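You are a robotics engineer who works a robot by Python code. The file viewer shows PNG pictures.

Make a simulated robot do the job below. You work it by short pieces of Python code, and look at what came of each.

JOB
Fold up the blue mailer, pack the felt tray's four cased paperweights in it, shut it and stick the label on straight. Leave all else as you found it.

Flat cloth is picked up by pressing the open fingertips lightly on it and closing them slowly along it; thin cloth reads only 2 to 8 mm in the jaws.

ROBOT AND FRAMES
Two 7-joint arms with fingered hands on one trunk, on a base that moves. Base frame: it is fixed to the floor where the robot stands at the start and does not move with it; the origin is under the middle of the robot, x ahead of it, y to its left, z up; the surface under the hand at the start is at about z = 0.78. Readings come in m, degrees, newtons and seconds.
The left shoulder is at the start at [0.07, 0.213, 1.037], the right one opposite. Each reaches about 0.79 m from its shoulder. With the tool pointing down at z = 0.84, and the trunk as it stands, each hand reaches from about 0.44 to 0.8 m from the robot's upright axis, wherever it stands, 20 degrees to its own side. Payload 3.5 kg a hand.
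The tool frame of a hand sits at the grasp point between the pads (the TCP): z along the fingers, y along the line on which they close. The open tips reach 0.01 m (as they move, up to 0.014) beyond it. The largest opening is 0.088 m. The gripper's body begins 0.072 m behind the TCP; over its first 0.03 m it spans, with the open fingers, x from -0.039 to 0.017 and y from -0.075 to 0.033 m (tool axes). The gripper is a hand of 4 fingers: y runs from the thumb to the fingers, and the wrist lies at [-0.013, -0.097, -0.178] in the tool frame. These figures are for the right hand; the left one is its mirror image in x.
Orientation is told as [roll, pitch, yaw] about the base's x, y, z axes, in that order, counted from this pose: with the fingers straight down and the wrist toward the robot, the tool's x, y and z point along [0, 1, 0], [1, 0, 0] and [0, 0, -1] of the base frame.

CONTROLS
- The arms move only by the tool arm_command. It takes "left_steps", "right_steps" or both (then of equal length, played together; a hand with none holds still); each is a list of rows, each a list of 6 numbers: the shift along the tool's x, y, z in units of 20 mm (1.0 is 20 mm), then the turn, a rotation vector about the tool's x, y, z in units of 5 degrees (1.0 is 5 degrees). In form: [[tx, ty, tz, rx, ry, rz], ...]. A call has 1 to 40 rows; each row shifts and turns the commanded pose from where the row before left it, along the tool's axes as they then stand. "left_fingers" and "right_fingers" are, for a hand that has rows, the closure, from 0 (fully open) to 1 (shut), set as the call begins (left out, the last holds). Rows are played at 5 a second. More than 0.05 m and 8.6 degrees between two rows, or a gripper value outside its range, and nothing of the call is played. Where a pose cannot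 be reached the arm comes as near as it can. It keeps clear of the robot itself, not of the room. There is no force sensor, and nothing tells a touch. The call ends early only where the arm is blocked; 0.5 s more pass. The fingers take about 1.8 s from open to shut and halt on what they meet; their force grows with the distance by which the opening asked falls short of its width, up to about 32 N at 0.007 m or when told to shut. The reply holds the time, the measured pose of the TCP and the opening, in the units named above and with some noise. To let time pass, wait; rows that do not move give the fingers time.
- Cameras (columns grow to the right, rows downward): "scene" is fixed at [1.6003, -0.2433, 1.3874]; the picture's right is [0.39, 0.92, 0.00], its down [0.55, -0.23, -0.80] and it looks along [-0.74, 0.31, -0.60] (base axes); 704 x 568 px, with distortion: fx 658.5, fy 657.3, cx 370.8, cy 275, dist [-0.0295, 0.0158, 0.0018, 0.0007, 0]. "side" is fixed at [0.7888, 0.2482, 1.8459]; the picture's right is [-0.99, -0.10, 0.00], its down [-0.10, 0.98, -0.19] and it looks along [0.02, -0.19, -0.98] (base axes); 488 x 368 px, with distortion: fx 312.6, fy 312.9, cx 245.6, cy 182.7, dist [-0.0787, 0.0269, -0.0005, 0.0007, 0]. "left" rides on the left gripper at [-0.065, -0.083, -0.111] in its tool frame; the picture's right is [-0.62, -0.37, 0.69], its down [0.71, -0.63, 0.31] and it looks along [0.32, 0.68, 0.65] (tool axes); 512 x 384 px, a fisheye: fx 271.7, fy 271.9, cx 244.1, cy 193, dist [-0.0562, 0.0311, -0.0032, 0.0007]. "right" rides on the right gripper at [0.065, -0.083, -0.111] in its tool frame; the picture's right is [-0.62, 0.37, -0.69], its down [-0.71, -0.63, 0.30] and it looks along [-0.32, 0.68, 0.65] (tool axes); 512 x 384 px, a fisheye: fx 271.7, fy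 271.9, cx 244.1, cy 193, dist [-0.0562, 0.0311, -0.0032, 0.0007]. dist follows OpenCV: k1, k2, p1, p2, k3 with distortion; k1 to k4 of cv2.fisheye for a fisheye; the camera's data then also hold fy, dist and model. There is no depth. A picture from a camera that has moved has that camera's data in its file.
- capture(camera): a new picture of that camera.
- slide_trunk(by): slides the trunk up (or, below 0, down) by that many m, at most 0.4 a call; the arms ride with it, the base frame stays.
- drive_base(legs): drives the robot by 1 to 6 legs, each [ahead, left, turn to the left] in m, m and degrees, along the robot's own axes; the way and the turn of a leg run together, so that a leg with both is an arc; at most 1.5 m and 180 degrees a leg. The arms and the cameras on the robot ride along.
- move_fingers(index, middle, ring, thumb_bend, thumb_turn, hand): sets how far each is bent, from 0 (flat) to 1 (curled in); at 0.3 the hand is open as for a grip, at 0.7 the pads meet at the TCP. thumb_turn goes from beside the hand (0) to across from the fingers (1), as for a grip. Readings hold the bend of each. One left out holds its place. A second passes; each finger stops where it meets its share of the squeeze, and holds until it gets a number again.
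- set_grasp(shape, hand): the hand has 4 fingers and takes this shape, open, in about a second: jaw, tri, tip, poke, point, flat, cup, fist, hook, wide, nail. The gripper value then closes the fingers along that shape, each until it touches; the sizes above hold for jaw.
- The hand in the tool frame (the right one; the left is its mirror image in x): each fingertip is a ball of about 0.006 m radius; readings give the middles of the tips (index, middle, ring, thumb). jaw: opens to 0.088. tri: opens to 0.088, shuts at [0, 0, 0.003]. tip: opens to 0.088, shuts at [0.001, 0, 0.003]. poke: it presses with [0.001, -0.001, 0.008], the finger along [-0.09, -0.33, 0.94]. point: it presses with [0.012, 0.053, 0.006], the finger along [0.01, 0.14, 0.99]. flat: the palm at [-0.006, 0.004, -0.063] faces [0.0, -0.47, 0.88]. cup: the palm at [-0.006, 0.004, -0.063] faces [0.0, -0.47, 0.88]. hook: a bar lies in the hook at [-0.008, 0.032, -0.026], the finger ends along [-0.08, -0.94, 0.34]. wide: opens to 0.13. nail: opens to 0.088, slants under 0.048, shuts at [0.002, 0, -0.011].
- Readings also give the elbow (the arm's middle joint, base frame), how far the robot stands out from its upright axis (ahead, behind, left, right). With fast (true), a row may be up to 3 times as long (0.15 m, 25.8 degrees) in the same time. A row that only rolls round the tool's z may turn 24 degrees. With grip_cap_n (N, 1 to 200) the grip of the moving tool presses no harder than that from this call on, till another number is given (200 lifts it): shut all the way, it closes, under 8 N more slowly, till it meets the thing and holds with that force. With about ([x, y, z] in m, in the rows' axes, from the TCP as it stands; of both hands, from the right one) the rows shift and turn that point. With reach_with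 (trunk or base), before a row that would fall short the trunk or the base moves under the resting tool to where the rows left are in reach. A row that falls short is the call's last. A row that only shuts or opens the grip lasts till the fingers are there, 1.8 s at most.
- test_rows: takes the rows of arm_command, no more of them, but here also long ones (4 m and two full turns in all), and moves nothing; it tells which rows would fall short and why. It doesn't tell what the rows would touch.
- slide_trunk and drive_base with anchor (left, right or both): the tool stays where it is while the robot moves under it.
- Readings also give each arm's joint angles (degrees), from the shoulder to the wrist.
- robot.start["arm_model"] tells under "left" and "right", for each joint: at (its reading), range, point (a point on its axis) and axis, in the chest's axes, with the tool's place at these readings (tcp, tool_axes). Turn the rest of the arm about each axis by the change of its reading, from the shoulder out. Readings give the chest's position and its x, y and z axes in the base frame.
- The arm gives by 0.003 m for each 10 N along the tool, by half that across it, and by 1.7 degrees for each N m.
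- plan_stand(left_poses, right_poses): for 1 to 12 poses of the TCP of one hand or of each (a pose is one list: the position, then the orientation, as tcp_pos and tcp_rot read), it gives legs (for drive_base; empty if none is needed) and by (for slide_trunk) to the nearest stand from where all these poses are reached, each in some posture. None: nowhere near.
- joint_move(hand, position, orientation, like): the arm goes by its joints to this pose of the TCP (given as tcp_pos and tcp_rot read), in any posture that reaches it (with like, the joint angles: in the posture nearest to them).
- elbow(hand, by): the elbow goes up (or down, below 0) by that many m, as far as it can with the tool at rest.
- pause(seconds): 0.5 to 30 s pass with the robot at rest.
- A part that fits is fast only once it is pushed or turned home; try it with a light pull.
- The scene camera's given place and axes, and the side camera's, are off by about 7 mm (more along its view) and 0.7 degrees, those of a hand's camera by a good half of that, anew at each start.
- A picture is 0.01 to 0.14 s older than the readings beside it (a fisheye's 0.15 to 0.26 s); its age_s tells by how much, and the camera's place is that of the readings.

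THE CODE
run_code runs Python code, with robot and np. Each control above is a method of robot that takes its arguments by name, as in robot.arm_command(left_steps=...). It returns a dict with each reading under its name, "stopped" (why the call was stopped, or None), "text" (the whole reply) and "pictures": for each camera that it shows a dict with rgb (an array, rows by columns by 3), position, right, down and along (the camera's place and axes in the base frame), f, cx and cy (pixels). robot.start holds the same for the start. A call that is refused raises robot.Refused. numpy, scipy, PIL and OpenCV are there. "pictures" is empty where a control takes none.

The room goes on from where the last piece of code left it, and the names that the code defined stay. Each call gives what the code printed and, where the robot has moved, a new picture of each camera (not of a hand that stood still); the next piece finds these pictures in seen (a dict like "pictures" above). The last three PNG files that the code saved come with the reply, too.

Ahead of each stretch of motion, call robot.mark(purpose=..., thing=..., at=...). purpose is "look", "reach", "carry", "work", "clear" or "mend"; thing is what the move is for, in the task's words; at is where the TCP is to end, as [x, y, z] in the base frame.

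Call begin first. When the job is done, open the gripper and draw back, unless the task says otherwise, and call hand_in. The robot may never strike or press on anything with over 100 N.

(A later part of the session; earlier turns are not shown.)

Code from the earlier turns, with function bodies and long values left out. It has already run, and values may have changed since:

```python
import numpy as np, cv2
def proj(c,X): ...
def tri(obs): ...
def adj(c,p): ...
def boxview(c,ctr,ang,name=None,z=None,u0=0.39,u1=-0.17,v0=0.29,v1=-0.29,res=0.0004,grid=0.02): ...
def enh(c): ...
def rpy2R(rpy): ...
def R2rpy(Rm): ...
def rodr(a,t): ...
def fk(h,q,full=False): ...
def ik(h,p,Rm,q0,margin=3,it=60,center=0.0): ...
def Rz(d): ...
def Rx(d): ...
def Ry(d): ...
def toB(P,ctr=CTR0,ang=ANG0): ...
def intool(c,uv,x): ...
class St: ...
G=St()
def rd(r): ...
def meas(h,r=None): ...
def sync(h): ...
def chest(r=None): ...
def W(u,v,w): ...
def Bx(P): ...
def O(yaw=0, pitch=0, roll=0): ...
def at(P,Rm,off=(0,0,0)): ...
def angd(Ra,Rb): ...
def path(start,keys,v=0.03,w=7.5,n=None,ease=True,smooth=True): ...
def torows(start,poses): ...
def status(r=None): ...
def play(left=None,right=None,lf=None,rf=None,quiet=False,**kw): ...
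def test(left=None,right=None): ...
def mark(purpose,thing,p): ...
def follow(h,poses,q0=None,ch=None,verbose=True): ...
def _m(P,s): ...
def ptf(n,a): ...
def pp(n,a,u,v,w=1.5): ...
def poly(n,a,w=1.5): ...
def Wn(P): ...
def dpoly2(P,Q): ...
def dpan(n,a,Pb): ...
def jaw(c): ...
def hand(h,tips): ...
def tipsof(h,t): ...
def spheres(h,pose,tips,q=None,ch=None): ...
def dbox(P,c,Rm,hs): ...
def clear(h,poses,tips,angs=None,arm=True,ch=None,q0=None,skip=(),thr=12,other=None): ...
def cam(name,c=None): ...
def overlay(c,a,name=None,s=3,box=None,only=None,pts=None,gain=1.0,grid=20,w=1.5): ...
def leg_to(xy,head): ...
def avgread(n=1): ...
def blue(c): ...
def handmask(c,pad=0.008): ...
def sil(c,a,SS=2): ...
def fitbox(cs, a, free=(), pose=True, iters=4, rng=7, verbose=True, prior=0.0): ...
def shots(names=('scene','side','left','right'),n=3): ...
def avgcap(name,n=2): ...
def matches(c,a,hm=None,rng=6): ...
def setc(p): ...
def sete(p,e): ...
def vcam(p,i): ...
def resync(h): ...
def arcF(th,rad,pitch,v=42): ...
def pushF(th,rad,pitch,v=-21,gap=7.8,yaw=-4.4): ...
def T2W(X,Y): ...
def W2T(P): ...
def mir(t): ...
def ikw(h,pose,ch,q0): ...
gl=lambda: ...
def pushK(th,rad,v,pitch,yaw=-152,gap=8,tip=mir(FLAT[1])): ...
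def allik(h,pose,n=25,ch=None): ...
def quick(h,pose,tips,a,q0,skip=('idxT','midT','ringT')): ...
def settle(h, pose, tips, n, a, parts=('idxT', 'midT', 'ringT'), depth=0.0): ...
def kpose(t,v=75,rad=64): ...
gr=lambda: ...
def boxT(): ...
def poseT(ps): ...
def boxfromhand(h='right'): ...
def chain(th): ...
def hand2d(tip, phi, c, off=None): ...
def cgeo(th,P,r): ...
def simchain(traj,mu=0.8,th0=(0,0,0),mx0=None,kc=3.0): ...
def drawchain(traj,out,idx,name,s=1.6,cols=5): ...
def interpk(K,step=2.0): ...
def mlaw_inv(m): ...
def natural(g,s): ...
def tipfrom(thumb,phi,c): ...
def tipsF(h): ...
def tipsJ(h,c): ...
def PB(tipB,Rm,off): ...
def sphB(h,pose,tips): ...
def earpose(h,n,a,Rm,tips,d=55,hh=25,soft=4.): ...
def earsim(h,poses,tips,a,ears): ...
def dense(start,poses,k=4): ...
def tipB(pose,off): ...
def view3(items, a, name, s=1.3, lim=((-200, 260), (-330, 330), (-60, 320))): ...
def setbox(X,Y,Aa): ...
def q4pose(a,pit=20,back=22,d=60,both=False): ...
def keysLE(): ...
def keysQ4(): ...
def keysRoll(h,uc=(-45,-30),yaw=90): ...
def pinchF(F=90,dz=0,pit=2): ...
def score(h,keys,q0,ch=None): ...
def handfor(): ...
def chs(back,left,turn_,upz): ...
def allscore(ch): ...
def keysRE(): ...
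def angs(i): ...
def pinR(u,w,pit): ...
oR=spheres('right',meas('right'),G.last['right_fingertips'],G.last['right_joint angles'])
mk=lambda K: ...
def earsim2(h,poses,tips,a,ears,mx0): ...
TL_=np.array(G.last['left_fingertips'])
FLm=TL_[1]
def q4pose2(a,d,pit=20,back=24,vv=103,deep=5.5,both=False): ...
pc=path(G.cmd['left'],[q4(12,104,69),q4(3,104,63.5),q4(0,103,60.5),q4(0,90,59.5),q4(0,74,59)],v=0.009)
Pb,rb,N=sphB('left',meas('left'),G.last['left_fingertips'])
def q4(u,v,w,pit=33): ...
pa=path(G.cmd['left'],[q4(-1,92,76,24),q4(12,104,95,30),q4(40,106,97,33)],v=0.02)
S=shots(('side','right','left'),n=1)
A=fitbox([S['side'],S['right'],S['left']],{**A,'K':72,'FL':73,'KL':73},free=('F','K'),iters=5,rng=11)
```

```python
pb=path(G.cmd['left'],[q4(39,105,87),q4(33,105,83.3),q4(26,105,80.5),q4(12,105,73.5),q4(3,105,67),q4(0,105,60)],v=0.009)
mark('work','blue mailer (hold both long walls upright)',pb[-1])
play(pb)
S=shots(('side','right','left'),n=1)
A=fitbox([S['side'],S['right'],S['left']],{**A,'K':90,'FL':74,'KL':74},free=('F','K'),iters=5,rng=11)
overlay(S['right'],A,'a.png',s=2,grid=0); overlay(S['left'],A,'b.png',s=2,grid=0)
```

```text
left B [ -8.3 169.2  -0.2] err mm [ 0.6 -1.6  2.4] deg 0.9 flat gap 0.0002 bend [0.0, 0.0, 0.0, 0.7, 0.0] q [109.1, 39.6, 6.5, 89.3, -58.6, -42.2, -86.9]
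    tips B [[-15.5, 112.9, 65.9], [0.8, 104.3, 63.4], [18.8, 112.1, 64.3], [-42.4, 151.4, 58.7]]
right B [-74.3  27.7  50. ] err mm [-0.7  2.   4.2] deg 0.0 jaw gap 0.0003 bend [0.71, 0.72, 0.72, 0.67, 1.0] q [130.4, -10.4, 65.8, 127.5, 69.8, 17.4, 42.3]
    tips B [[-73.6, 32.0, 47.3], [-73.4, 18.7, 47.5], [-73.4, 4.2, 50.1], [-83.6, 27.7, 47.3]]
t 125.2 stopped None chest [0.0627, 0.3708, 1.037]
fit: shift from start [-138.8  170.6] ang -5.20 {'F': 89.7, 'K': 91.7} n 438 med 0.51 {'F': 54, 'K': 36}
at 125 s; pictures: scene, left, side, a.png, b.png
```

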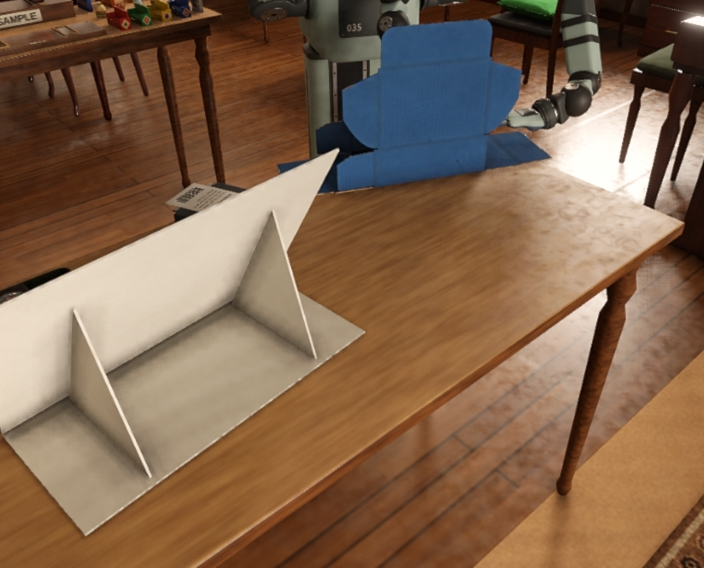

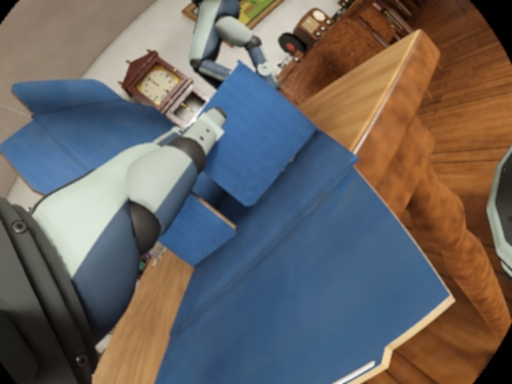

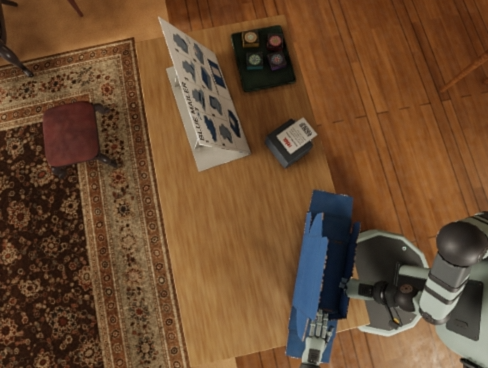

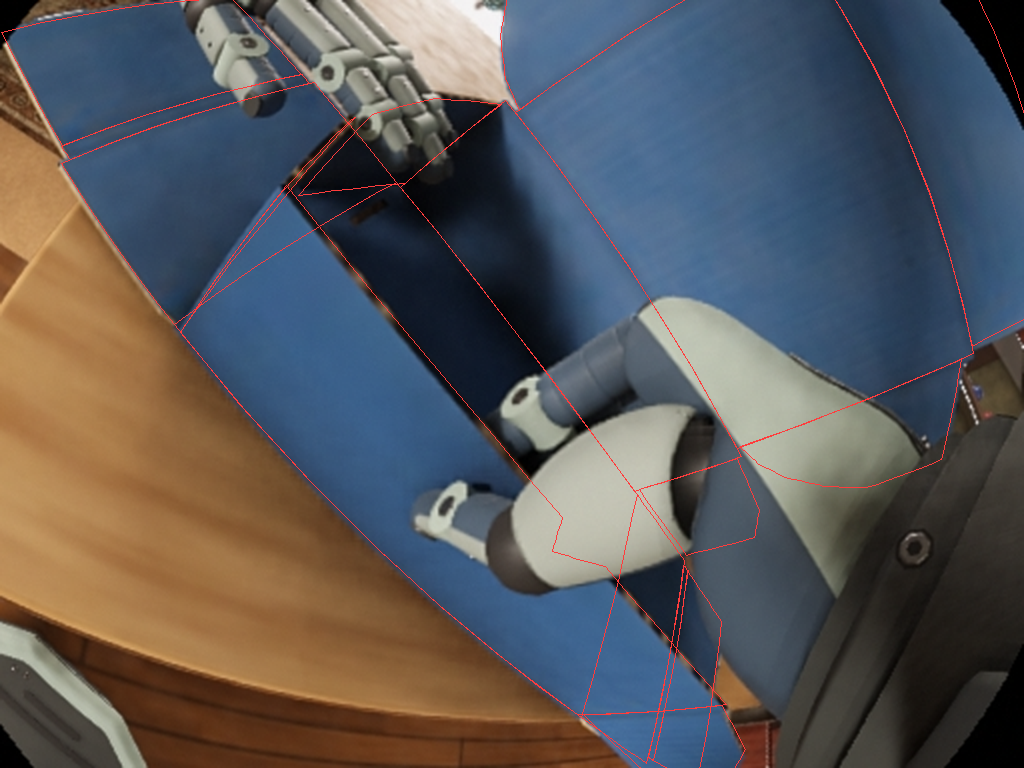

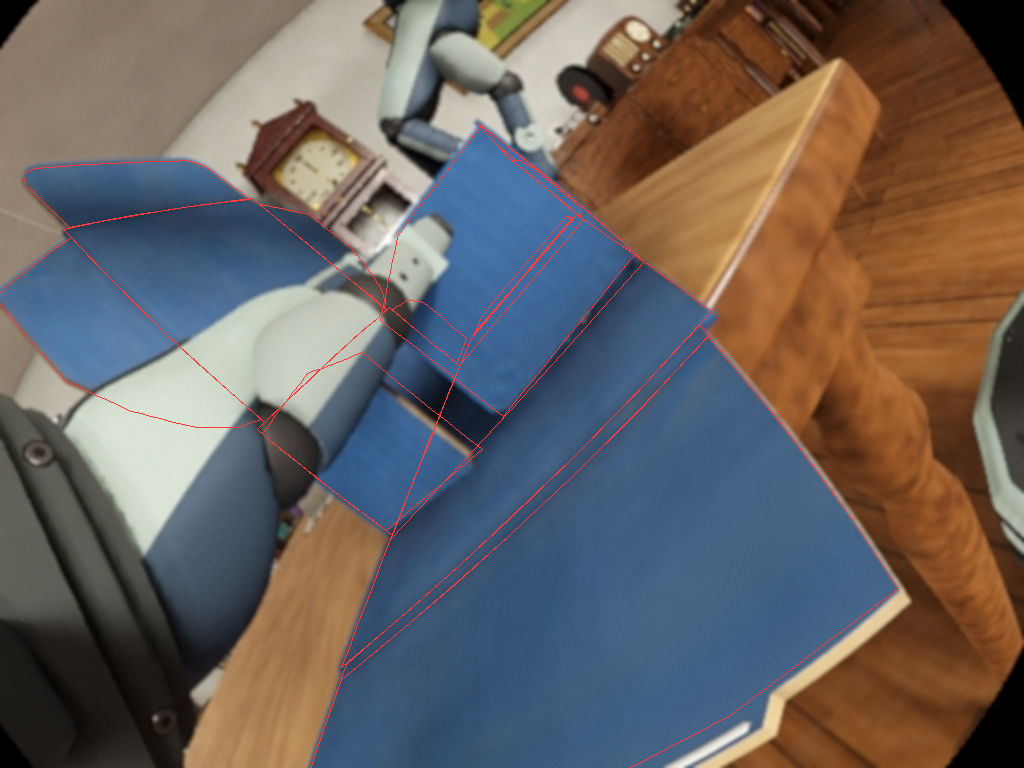

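```python
pc=path(G.cmd['left'],[q4(0,95,58.5),q4(0,72,57.5)],v=0.009)
mark('work','blue mailer (hold both long walls upright)',pc[-1])
play(pc)
S=shots(('side','right','left'),n=1)
A=fitbox([S['side'],S['right'],S['left']],{**A,'K':91,'FL':103,'KL':100},free=('F','K'),iters=4,rng=7)
overlay(S['right'],A,'a.png',s=2,grid=0); overlay(S['left'],A,'b.png',s=2,grid=0)
```

```text
left B [ -7.5 132.3   2.1] err mm [ 1.4 -5.5  7.2] deg 1.3 flat gap 0.0002 bend [0.0, 0.0, 0.0, 0.7, 0.0] q [109.2, 35.8, 7.7, 92.4, -57.3, -37.1, -87.7]
    tips B [[-17.4, 77.2, 68.1], [1.4, 68.0, 66.3], [19.7, 76.2, 66.0], [-41.6, 115.2, 61.1]]
right B [-72.5  26.3  49.3] err mm [1.  0.6 3.5] deg 0.0 jaw gap 0.0003 bend [0.71, 0.72, 0.72, 0.67, 1.0] q [130.4, -10.4, 65.7, 127.3, 69.7, 17.5, 42.2]
    tips B [[-70.8, 31.5, 46.2], [-71.7, 17.3, 46.8], [-70.3, 3.4, 49.3], [-80.4, 26.6, 45.7]]
t 126.7 stopped None chest [0.0627, 0.3702, 1.037]
fit: shift from start [-138.4  170.3] ang -5.06 {'F': 90.1, 'K': 91.5} n 394 med 0.51 {'F': 57, 'K': 37}
at 127 s; pictures: scene, left, side, a.png, b.png
```

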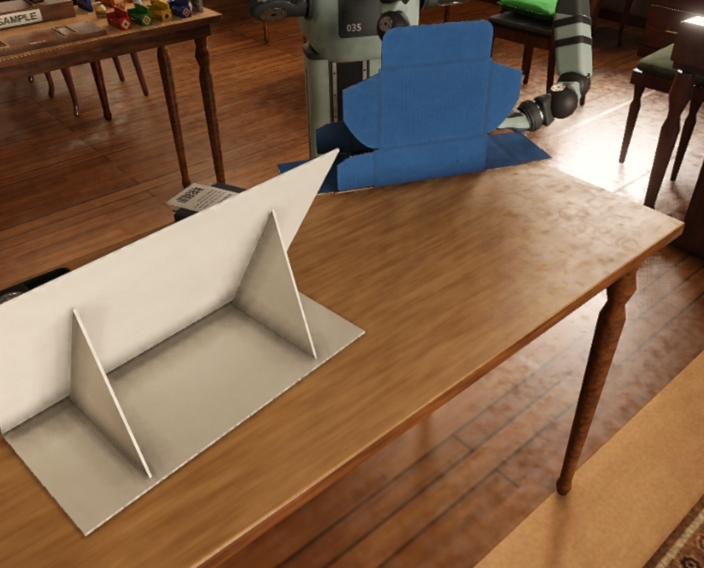

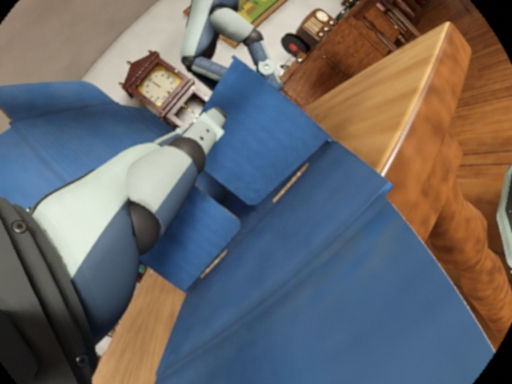

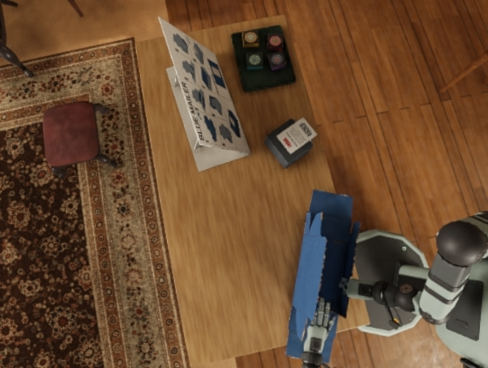

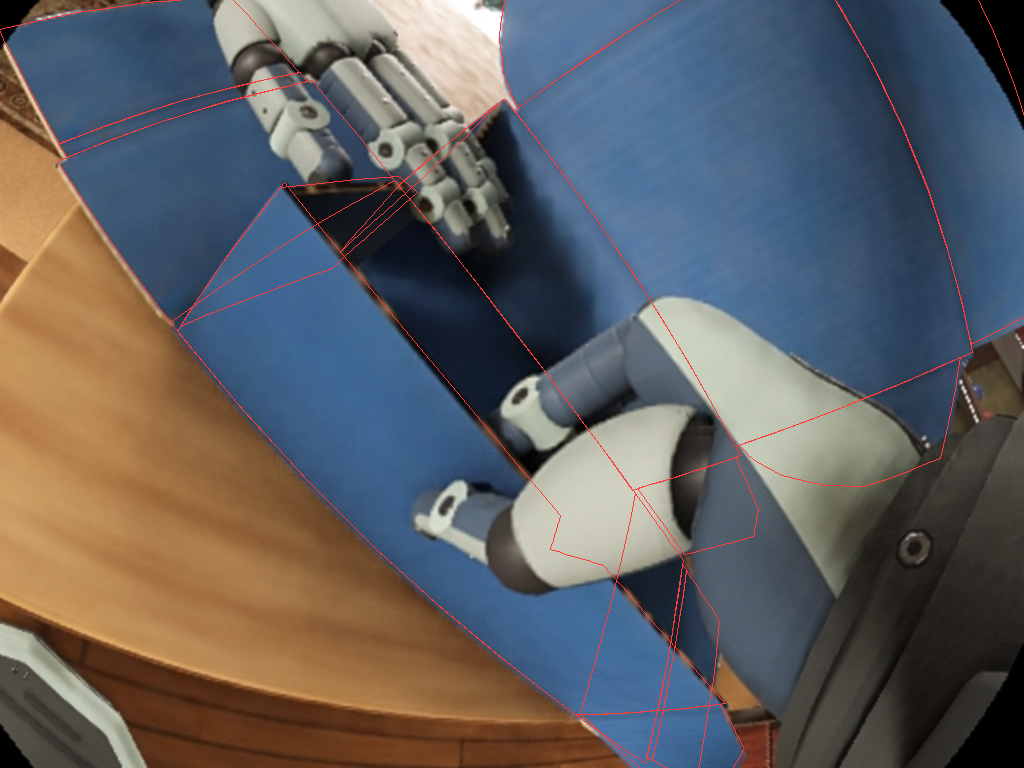

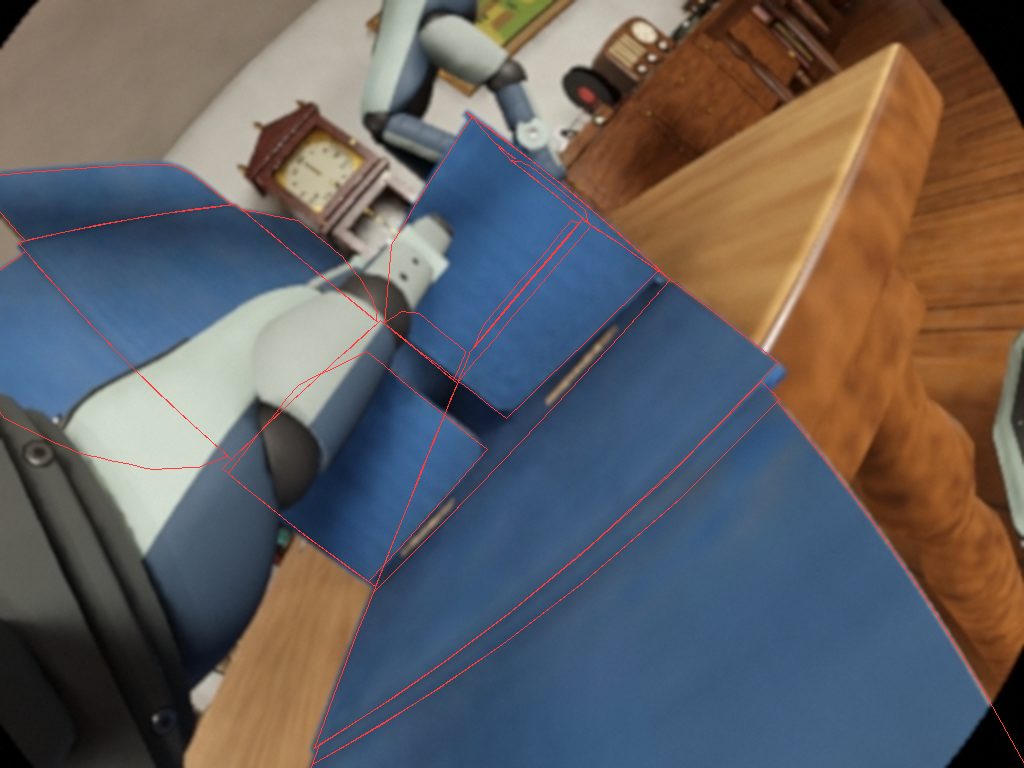

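```python
A.update(F=90.5,K=91.5,FL=103,KL=100,FR=-6,KR=0)
cJ=0.3; TR3=tipsJ('right',cJ); JM=TR3[1]
oL=spheres('left',meas('left'),G.last['left_fingertips'],G.last['left_joint angles'])
def jr(p,y,pt): return PB(p,O(y,pt),JM)
cur=G.cmd['right']
p0=[(cur[0]+[0,0,0.003],cur[1]),(cur[0]+[0,0,0.004],cur[1]),(cur[0]+[0,0,0.012],cur[1])]
Ka=[((-34,12,98),8,2),((-5,-45,118),40,0),((-35,-135,115),78,6),((-100,-176,96),98,13),((-108,-171,52),100,14)]
Kb=[((-80,-169,44),98,14),((-57,-160,44),95,12),((-37,-141,44),92,10),((-23,-122,45),90,10),((-14,-104,45),90,10),((-17,-85,45),90,10),((-28,-71,45),90,10),((-37,-65,45),90,10)]
Kc=[((-12,-92,45),88,10),((6,-150,46),82,10),((58,-203,46),74,10),((108,-200,46),72,12),((112,-176,46),72,12)]
Kd=[((81,-173,46),72,10),((57,-163,46),72,10),((40,-145,46),72,10),((30,-126,46),72,10),((22,-103,45),74,10),((21,-83,44),76,12),((29,-68,44),78,14),((38,-62,44),78,16)]
mkr=lambda K:[jr(*k) for k in K]
pa=p0+path(p0[-1],mkr(Ka),v=0.04,w=8); pb=path(pa[-1],mkr(Kb),v=0.018); pc=path(pb[-1],mkr(Kc),v=0.035); pd=path(pc[-1],mkr(Kd),v=0.018)
pr=pa+pb+pc+pd; print(len(pa),len(pb),len(pc),len(pd))
D=dense(cur,pr,3); es=earsim('right',D,TR3,A,['FR','KR'])
for i in range(2,len(D),3):
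    if es[i][1]: print(i//3,np.round(tipB(D[i],JM)),es[i][0]['FR'],es[i][0]['KR'],es[i][1])
clear('right',D[8:],TR3,lambda i:es[i+8][0],other=oL)
test(right=pr)
```

```text
19 11 8 11
19 [ -93. -170.   46.] 7.5 0 {'FR': ('ring', 56, 62)}
20 [ -77. -169.   44.] 23.0 0 {'FR': ('ring', 57, 60)}
21 [ -61. -162.   44.] 40.0 0 {'FR': ('ringT', 54, 45)}
22 [ -47. -152.   44.] 57.0 0 {'FR': ('ringT', 56, 45)}
23 [ -35. -139.   44.] 73.5 0 {'FR': ('ringT', 60, 46)}
24 [ -24. -124.   45.] 88.0 0 {'FR': ('ringT', 66, 47)}
25 [ -15. -108.   45.] 106.0 0 {'FR': ('idxT', 47, 44)}
26 [-16. -91.  45.] 124.5 0 {'FR': ('idx', 48, 67)}
27 [-22. -77.  45.] 141.0 0 {'FR': ('idx', 50, 66)}
28 [-31. -69.  45.] 154.5 0 {'FR': ('idx', 51, 66)}
29 [-37. -65.  45.] 163.0 0 {'FR': ('idx', 50, 66)}
30 [-15. -87.  45.] 128.0 0 {'FR': ('idx', 51, 67)}
31 [  -4. -116.   45.] 97.0 0 {'FR': ('idxT', 57, 44)}
38 [  96. -175.   46.] 84.5 3.5 {'KR': ('idx', 59, 67)}
39 [  80. -173.   46.] 84.5 19.5 {'KR': ('idx', 57, 67)}
40 [  65. -167.   46.] 84.5 36.0 {'KR': ('idx', 56, 60)}
41 [  51. -158.   46.] 84.5 52.5 {'KR': ('idx', 56, 61)}
42 [  39. -144.   46.] 84.5 70.5 {'KR': ('idx', 57, 61)}
43 [  31. -128.   46.] 84.5 88.0 {'KR': ('idxT', 59, 46)}
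44 [  23. -109.   45.] 84.5 104.0 {'KR': ('midT', 52, 45)}
45 [ 21. -91.  44.] 84.5 125.0 {'KR': ('ringT', 45, 46)}
46 [ 24. -75.  44.] 84.5 141.0 {'KR': ('ringT', 51, 46)}
47 [ 32. -66.  44.] 84.5 154.0 {'KR': ('ringT', 53, 46)}
48 [ 38. -62.  44.] 84.5 161.5 {'KR': ('ringT', 53, 46)}
right clear: FR/ring 0@52, KR/idxT 0@123, FR/idx 0@84, KR/ringT 0@138, FR/ringT 0@61, FR/idxT 0@68, KR/idx 0@119, FR/midT 0@67, KR/ring 0@138, KR/midT 0@126, FR/mid 1@67, KR/mid 1@126, FR/thT 10@135, FR/th 11@135
   q end [111.  46.  49. 103.  10. -25. -99.] min margin [32. 13. 79. 13. 17. 67. 38.]
every row is in reach
right fingertips at the last pose, as now bent (base frame): [[0.528, 0.228, 0.815], [0.542, 0.223, 0.815], [0.555, 0.219, 0.818], [0.531, 0.218, 0.813]]
at 127 s; pictures: scene, side
```

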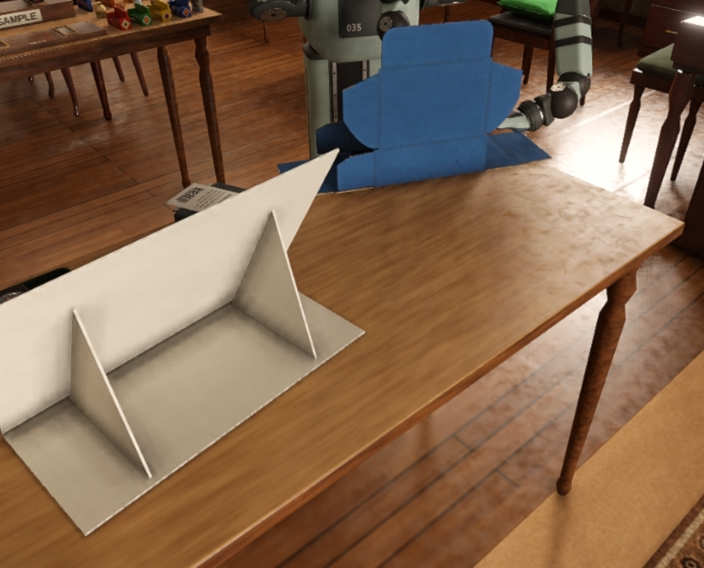

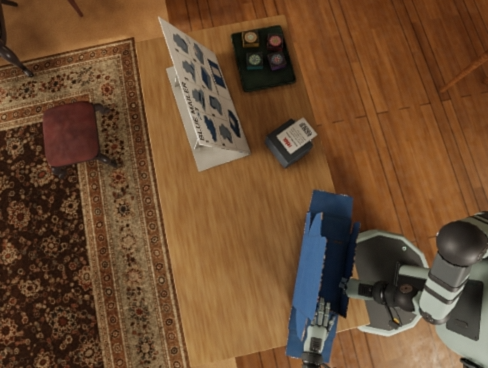

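```python
mark('reach','blue mailer (right front ear)',pa[-1])
play(right=pa,rf=cJ)
print(G.last['right_fingertips'])
S=shots(('side','right','left'),n=1)
A=fitbox([S['side'],S['right'],S['left']],A,free=('F','K'),iters=4,rng=7)
overlay(S['right'],A,'a.png',s=2,grid=0)
```

```text
left B [ -8.8 133.    3.2] err mm [ 0.3 -4.9  8.3] deg 1.5 flat gap 0.0806 bend [0.01, 0.0, 0.0, 0.7, 0.0] q [109.5, 35.8, 7.5, 92.7, -57.4, -37.1, -88.3]
    tips B [[-20.5, 78.3, 64.8], [-1.1, 68.5, 67.3], [17.0, 75.3, 68.5], [-43.6, 116.1, 61.9]]
right B [-110.8 -206.4   47.3] err mm [-0.2  2.1  1.3] deg 0.2 jaw gap 0.0622 bend [0.42, 0.42, 0.43, 0.41, 0.99] q [124.2, 70.3, 46.9, 116.8, 40.3, -45.6, -131.9]
    tips B [[-121.6, -172.7, 53.9], [-107.5, -169.2, 53.1], [-93.7, -166.9, 56.8], [-104.2, -242.0, 34.7]]
t 131.7 stopped None chest [0.0628, 0.3678, 1.0367]
[[0.0048, 0.0356, 0.002], [-0.0097, 0.0364, 0.003], [-0.0237, 0.0371, -0.0006], [-0.0003, -0.0382, 0.0035]]
fit: shift from start [-139.4  170.7] ang -4.82 {'F': 90.5, 'K': 92.1} n 338 med 0.49 {'F': 35, 'K': 38}
at 132 s; pictures: scene, right, left, side, a.png
```

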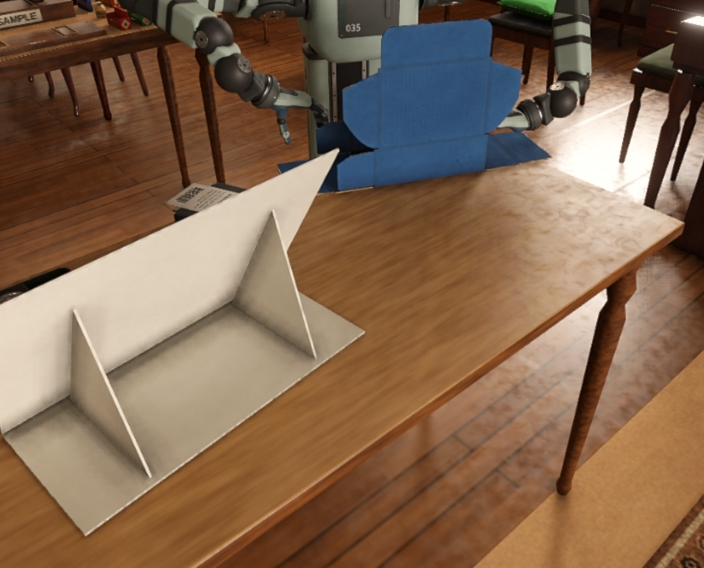

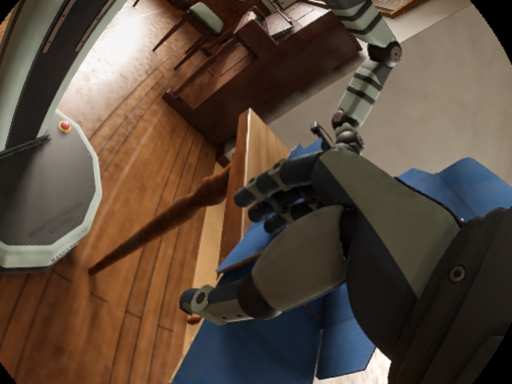

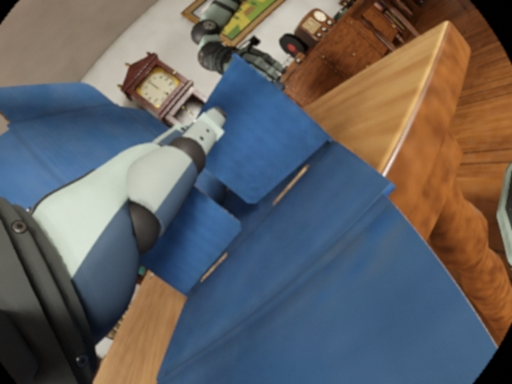

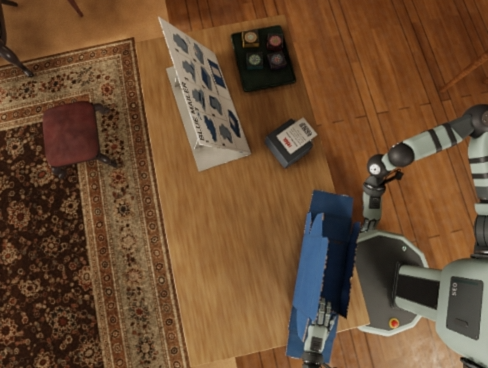

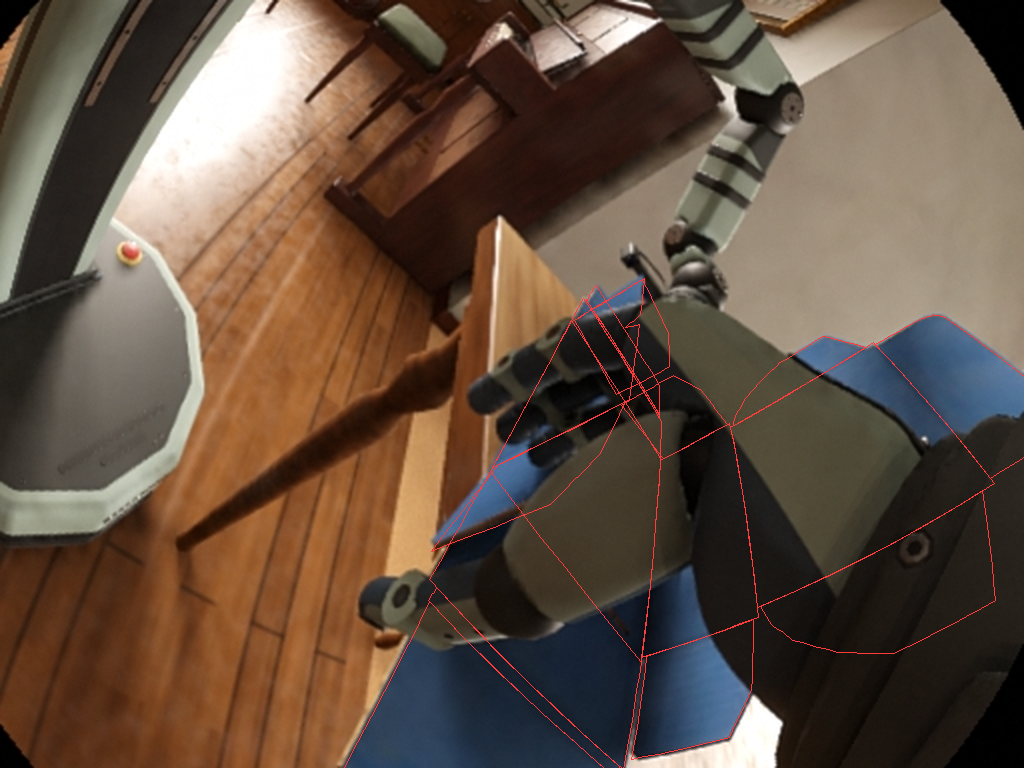

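```python
resync('right')
pb=path(G.cmd['right'],mkr(Kb),v=0.018); pc=path(pb[-1],mkr(Kc),v=0.035)
mark('work','blue mailer (right front ear)',pb[-1])
play(right=pb,quiet=True)
mark('reach','blue mailer (right back ear)',pc[-1])
play(right=pc)
S=shots(('side','right','left'),n=1)
A=fitbox([S['side'],S['right'],S['left']],{**A,'FR':80},free=('F','K'),iters=4,rng=7)
overlay(S['right'],A,'a.png',s=2,grid=0,gain=1.3)
```

```text
left B [ -8.1 135.8  -4.9] err mm [-0.6 -2.3  0.2] deg 0.1 flat gap 0.0806 bend [0.0, 0.0, 0.0, 0.32, 0.0] q [109.6, 35.4, 6.9, 92.9, -56.5, -36.8, -88.6]
    tips B [[-18.3, 80.2, 56.2], [0.3, 70.0, 57.9], [18.9, 78.6, 56.3], [-41.9, 117.0, 54.1]]
right B [  93.3 -207.1   39.8] err mm [ 1.1  0.9 -1.5] deg 0.3 jaw gap 0.0625 bend [0.42, 0.42, 0.42, 0.41, 0.99] q [107.7, 49.0, 55.6, 81.2, 23.2, -41.2, -108.3]
    tips B [[99.7, -172.2, 45.3], [113.9, -175.0, 45.4], [127.1, -180.1, 48.0], [82.1, -242.0, 28.4]]
t 136.5 stopped None chest [0.065, 0.3687, 1.0357]
fit: shift from start [-113.9  195.3] ang 1.07 {'F': 70.5, 'K': 82.3} n 184 med 0.77 {'F': 33, 'K': 0}
at 137 s; pictures: scene, right, left, side, a.png
```

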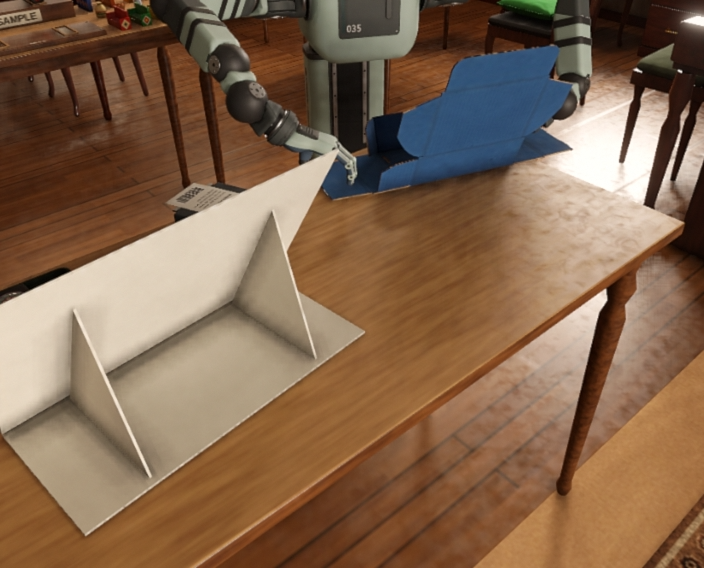

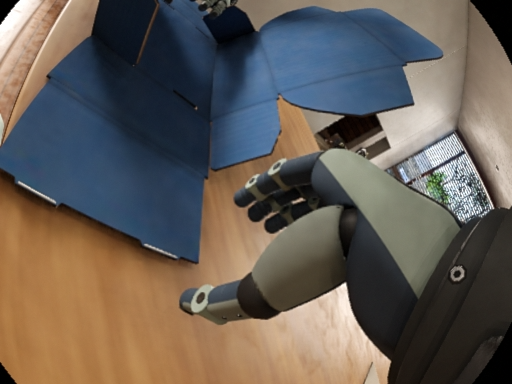

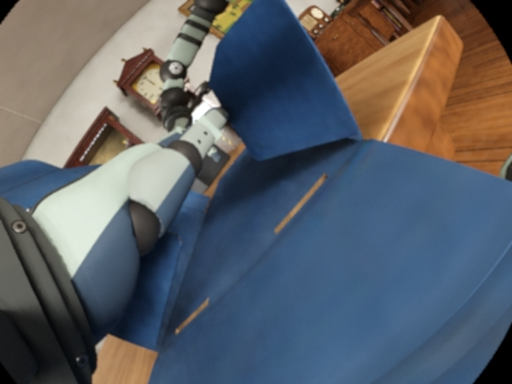

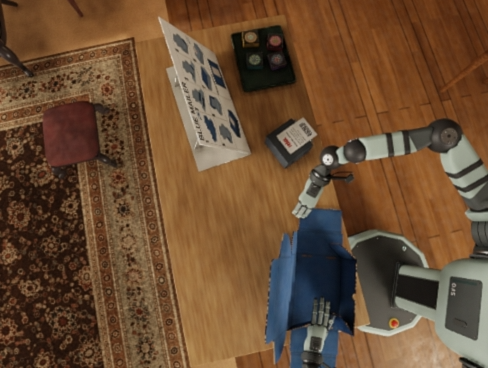

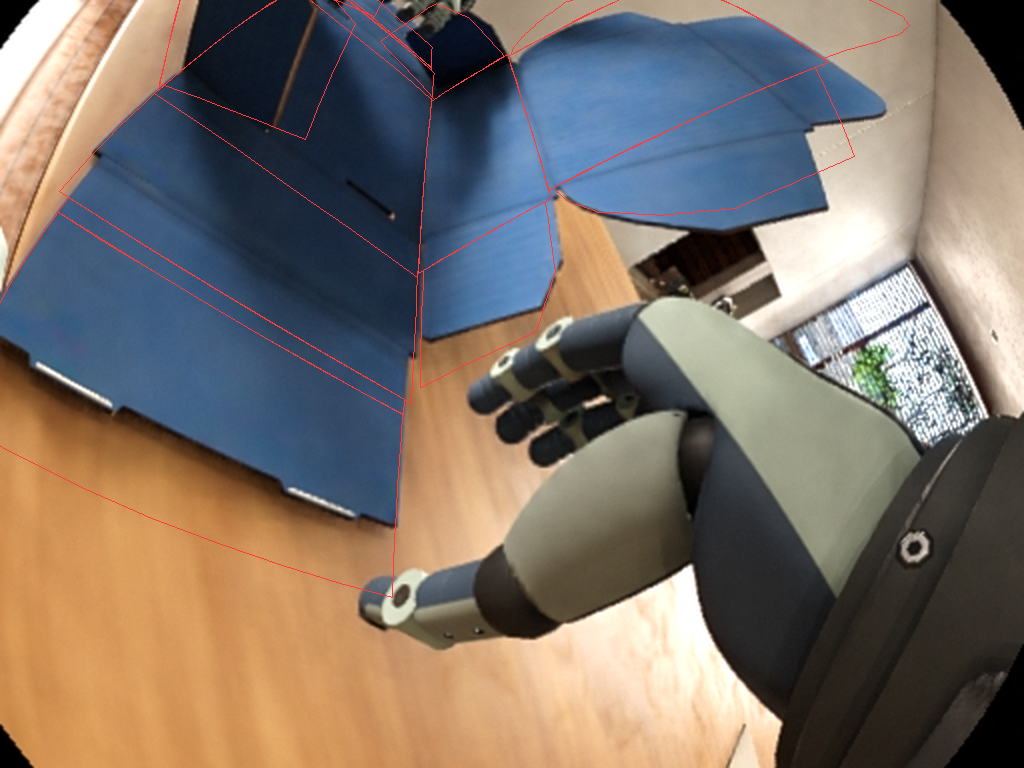

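```python
S=shots(n=2)
G.C=G.C+(Rz(G.A)@np.array([0,0.022,0]))[:2]
A.update(F=72,K=72,FL=120,KL=130,FR=72)
A=fitbox([S['side'],S['scene'],S['right']],A,free=('F','K'),iters=7,rng=15)
A=fitbox([S['side'],S['scene'],S['right']],A,free=('F','K'),iters=3,rng=6)
print(W2T(G.C),G.A); status()
overlay(S['right'],A,'a.png',s=2,grid=0,gain=1.3); overlay(S['left'],A,'b.png',s=2,grid=0,gain=1.3); overlay(S['side'],A,'c.png',s=5,box=(230,170,400,368),grid=0,gain=1.3)
```

```text
fit: shift from start [-103.9  217.1] ang 1.13 {'F': 71.6, 'K': 69.4} n 545 med 0.53 {'F': 52, 'K': 34}
fit: shift from start [-103.6  217.4] ang 1.08 {'F': 71.5, 'K': 69.3} n 558 med 0.56 {'F': 53, 'K': 34}
[0.145 0.141] 1.0786360598727533
left B [-5.5 78.2 -4.9] err mm [-0.9 -2.2  0.2] deg 0.1 flat gap 0.0806 bend [0.0, 0.0, 0.0, 0.32, 0.0] q [109.6, 35.4, 6.9, 92.9, -56.5, -36.8, -88.6]
    tips B [[-21.4, 23.9, 56.2], [-3.9, 11.9, 57.9], [15.5, 18.5, 56.3], [-41.0, 63.0, 54.1]]
right B [  60.1 -273.3   39.8] err mm [ 1.2  0.8 -1.5] deg 0.3 jaw gap 0.0625 bend [0.42, 0.42, 0.42, 0.41, 0.99] q [107.7, 49.0, 55.6, 81.2, 23.2, -41.2, -108.3]
    tips B [[70.1, -239.2, 45.3], [83.9, -243.5, 45.4], [96.5, -250.0, 48.0], [45.4, -306.9, 28.4]]
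t 136.5 stopped None chest [0.065, 0.3687, 1.0357]
at 137 s; pictures: a.png, b.png, c.png
```

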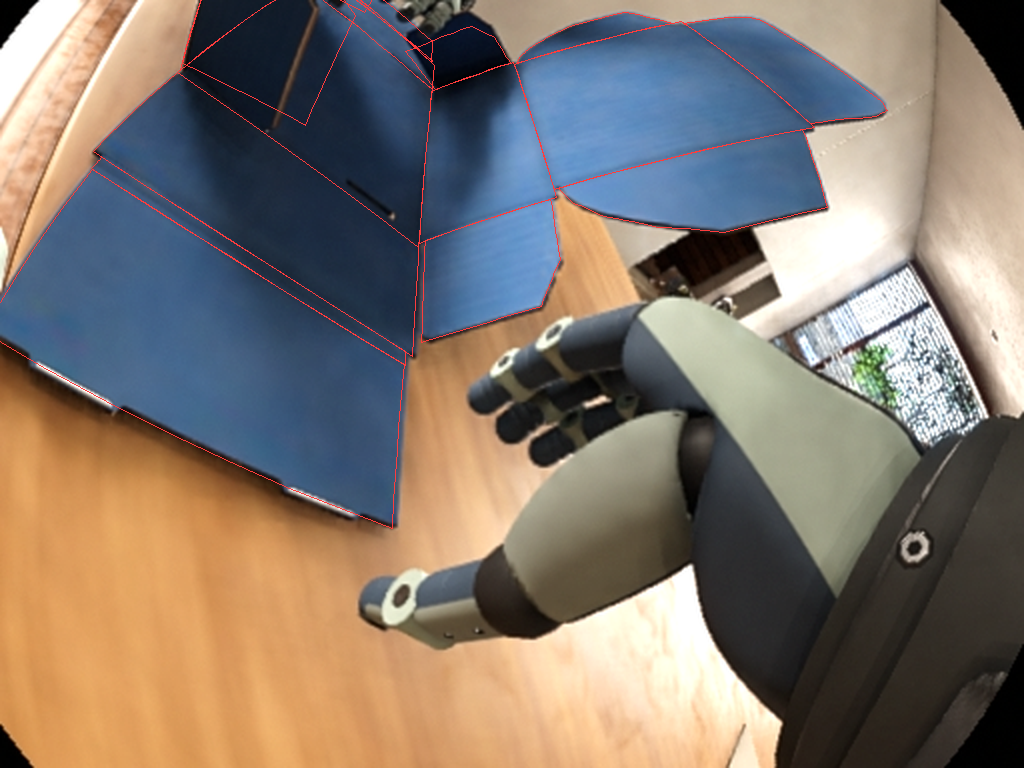

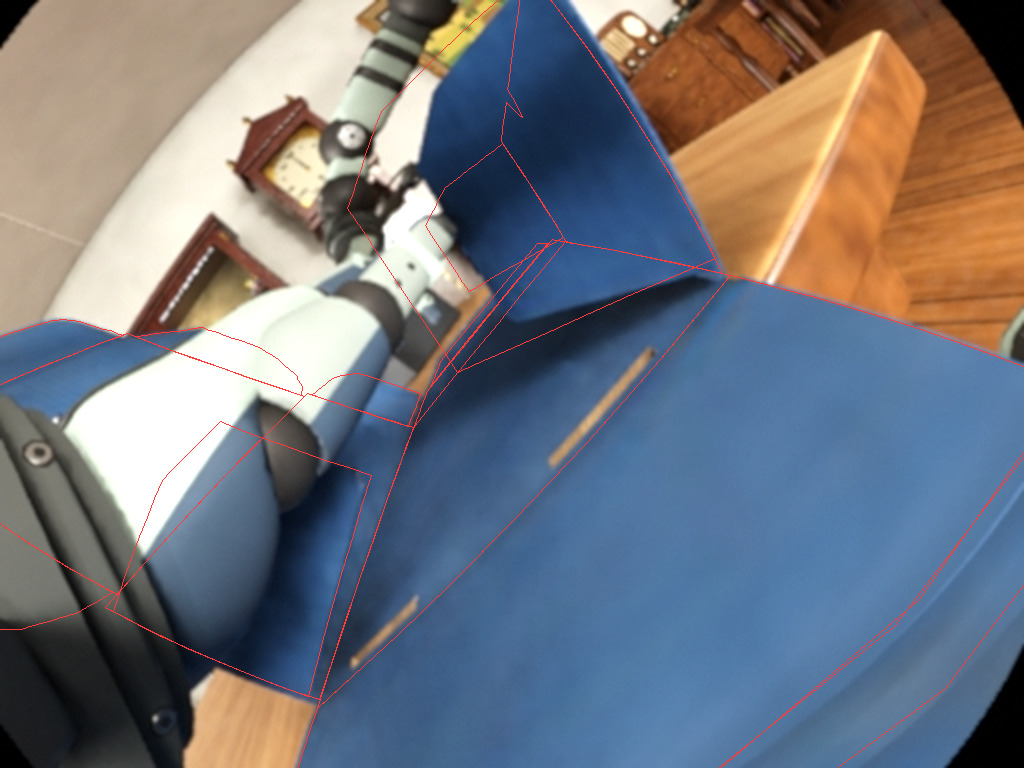

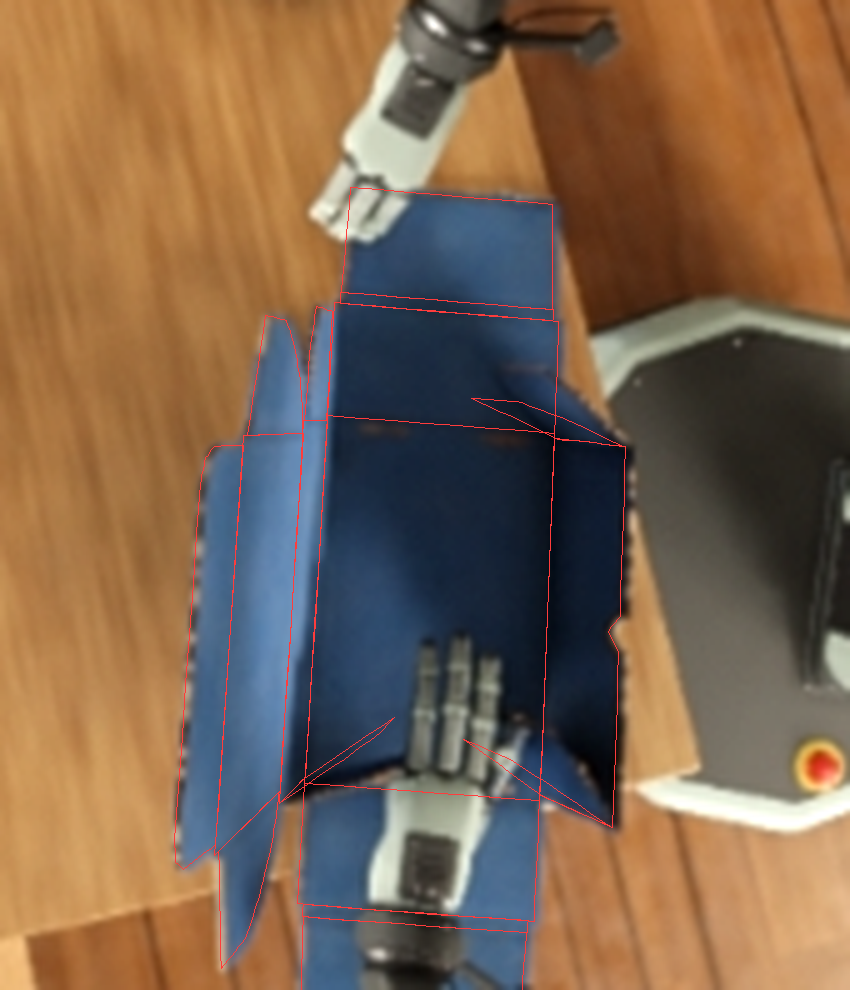

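```python
for r in G.log[-6:]:
    print(r['time_s'],'L',r['left_tcp_pos'],r['left_tcp_rot'],np.round(np.array(r['left_fingertips'])[:3]*1000,1).tolist())
    print('      R',r['right_tcp_pos'],r['right_tcp_rot'],np.round(np.array(r['right_fingertips'])*1000,1).tolist(),'chest',r['chest position'])
print('cmdL',G.cmd['left'][0],R2rpy(G.cmd['left'][1])); print('pb end',pb[-1][0],R2rpy(pb[-1][1]))
def earfit(c,n,uv,lo=20,hi=170):
    su=1 if n[0]=='K' else -1; s=1 if n[1]=='L' else -1
    return min((round(float(np.linalg.norm(proj(c,Wn(pp(n,{**A,n:e},su*81,s*187,1.5)))[0]-uv)),1),float(e)) for e in np.arange(lo,hi,.5))
print(earfit(S['right'],'FR',(268/2,130/2)),earfit(S['left'],'FL',(515/2,321/2)))
```

```text
123.1 L [0.5647, 0.4874, 0.8146] [0.1, -33.2, -95.3] [[-9.6, 81.1, -21.1], [8.9, 89.3, -16.7], [27.3, 82.0, -20.1]]
      R [0.4473, 0.3544, 0.83] [0.0, -4.9, -2.5] [[4.3, 0.7, 2.8], [-9.0, 0.2, 2.5], [-23.5, -0.3, -0.1], [0.5, -9.5, 1.9]] chest [0.063, 0.3707, 1.0369]
125.2 L [0.5264, 0.4891, 0.7798] [0.3, -33.8, -95.1] [[-7.3, 83.5, -23.7], [8.9, 89.3, -16.7], [27.0, 83.4, -21.6]]
      R [0.4475, 0.3544, 0.83] [0.0, -5.0, -2.5] [[4.3, 0.7, 2.8], [-9.0, 0.2, 2.5], [-23.5, -0.3, -0.1], [0.5, -9.5, 1.9]] chest [0.0627, 0.3708, 1.037]
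126.7 L [0.5234, 0.4526, 0.7821] [0.3, -34.3, -95.1] [[-9.8, 82.7, -23.5], [8.9, 89.3, -16.7], [27.2, 82.4, -21.0]]
      R [0.4491, 0.3529, 0.8293] [0.0, -5.0, -2.5] [[5.1, 1.7, 3.3], [-9.0, 0.2, 2.5], [-23.0, 1.1, 0.1], [0.7, -8.2, 2.9]] chest [0.0627, 0.3702, 1.037]
131.7 L [0.5224, 0.4533, 0.7832] [1.0, -34.2, -95.9] [[-10.6, 80.0, -20.3], [8.9, 89.3, -16.7], [27.0, 84.1, -21.3]]
      R [0.3909, 0.1242, 0.8273] [0.1, -13.9, 95.0] [[4.8, 35.6, 2.0], [-9.7, 36.4, 3.0], [-23.7, 37.1, -0.6], [-0.3, -38.2, 3.5]] chest [0.0628, 0.3678, 1.0367]
134.4 L [0.5217, 0.456, 0.7752] [0.1, -33.1, -95.2] [[-9.8, 80.0, -20.8], [8.9, 89.3, -16.7], [27.3, 81.7, -20.5]]
      R [0.466, 0.222, 0.82] [0.3, -10.0, 85.4] [[4.8, 35.6, 2.0], [-10.3, 38.0, 3.5], [-23.7, 37.1, -0.6], [-0.3, -38.2, 3.5]] chest [0.0635, 0.3679, 1.0363]
136.5 L [0.5217, 0.4559, 0.7751] [0.1, -33.1, -95.2] [[-9.8, 80.0, -20.8], [8.9, 89.3, -16.7], [27.4, 81.2, -20.1]]
      R [0.5939, 0.1057, 0.8198] [0.3, -12.1, 67.0] [[4.8, 35.6, 2.0], [-9.6, 37.3, 2.2], [-23.7, 37.1, -0.6], [-0.3, -38.2, 3.5]] chest [0.065, 0.3687, 1.0357]
cmdL [0.52253126 0.45816436 0.77485794] [  0.         -33.         -95.19519499]
pb end [0.46398921 0.22238325 0.82156417] [  0.         -10.          85.18152428]
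(3.7, 54.0) (0.8, 142.5)
at 137 s; pictures: none, as the robot has not moved
```

```python
A.update(FR=54,FL=142,KL=105)
resync('left')
y0=R2rpy(Rz(-G.A)@G.cmd['left'][1])[2]; print(y0)
def lf(u,v,w,pit,yaw=-92): return PB((u,v,w),O(yaw,pit),FLm)
ph=path(G.cmd['left'],[lf(-3,6,44,16,-95),lf(-1,-4,26,-2,-93),lf(0,-10,13,-14),lf(0,-10,-3,-14)],v=0.02,w=6)
print(len(ph)); 
for ps in ph:
    P,r,N=sphB('left',ps,TL_); print(np.round(tipB(ps,FLm)),[(n,str(N[(dpan(n,{**A,'FL':e1,'KL':e2},P)-r).argmin()]),round((dpan(n,{**A,'FL':e1,'KL':e2},P)-r).min())) for n,e1,e2 in [('FL',142,0),('KL',0,105),('FL',78,0),('KL',0,78)]])
oR=spheres('right',meas('right'),G.last['right_fingertips'],G.last['right_joint angles'])
clear('left',ph,TL_,None,other=oR); test(ph)
```

```text
-96.27383104875844
10
[-4. 11. 54.] [('FL', 'thT', 0), ('KL', 'ring', -6), ('FL', 'thb', 1), ('KL', 'palm', -12)]
[-3.  9. 50.] [('FL', 'thT', -1), ('KL', 'palm', -5), ('FL', 'thb', 3), ('KL', 'palm', -7)]
[-3.  7. 45.] [('FL', 'thT', -2), ('KL', 'palm', -4), ('FL', 'thb', 7), ('KL', 'palm', -6)]
[-3.  3. 40.] [('FL', 'thT', 0), ('KL', 'palm', -1), ('FL', 'thb', 11), ('KL', 'palm', -1)]
[-2. -0. 34.] [('FL', 'th', 2), ('KL', 'palm', 2), ('FL', 'thb', 16), ('KL', 'palm', 8)]
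[-1. -3. 28.] [('FL', 'th', 5), ('KL', 'palm', 6), ('FL', 'thb', 23), ('KL', 'palm', 18)]
[-1. -7. 22.] [('FL', 'th', 7), ('KL', 'palm', 13), ('FL', 'thb', 32), ('KL', 'palm', 29)]
[ -0. -10.  16.] [('FL', 'th', 10), ('KL', 'palm', 21), ('FL', 'thb', 41), ('KL', 'palm', 40)]
[ -0. -10.   8.] [('FL', 'th', 9), ('KL', 'palm', 20), ('FL', 'thb', 42), ('KL', 'palm', 39)]
[ -0. -10.  -3.] [('FL', 'th', 7), ('KL', 'palm', 12), ('FL', 'palm', 36), ('KL', 'palm', 31)]
left clear: table/midT -9@9, table/ringT -4@9, table/idxT -4@9, table/mid -3@9, table/ring 2@9, table/idx 2@9
   q end [135.   7.   5. 109. -16. -24. -79.] min margin [ 33.  29. 142.  35.  33.  80.  82.]
every row is in reach
left fingertips at the last pose, as now bent (base frame): [[0.51, 0.375, 0.784], [0.529, 0.368, 0.778], [0.548, 0.373, 0.783], [0.487, 0.403, 0.809]]
at 137 s; pictures: scene, side
```

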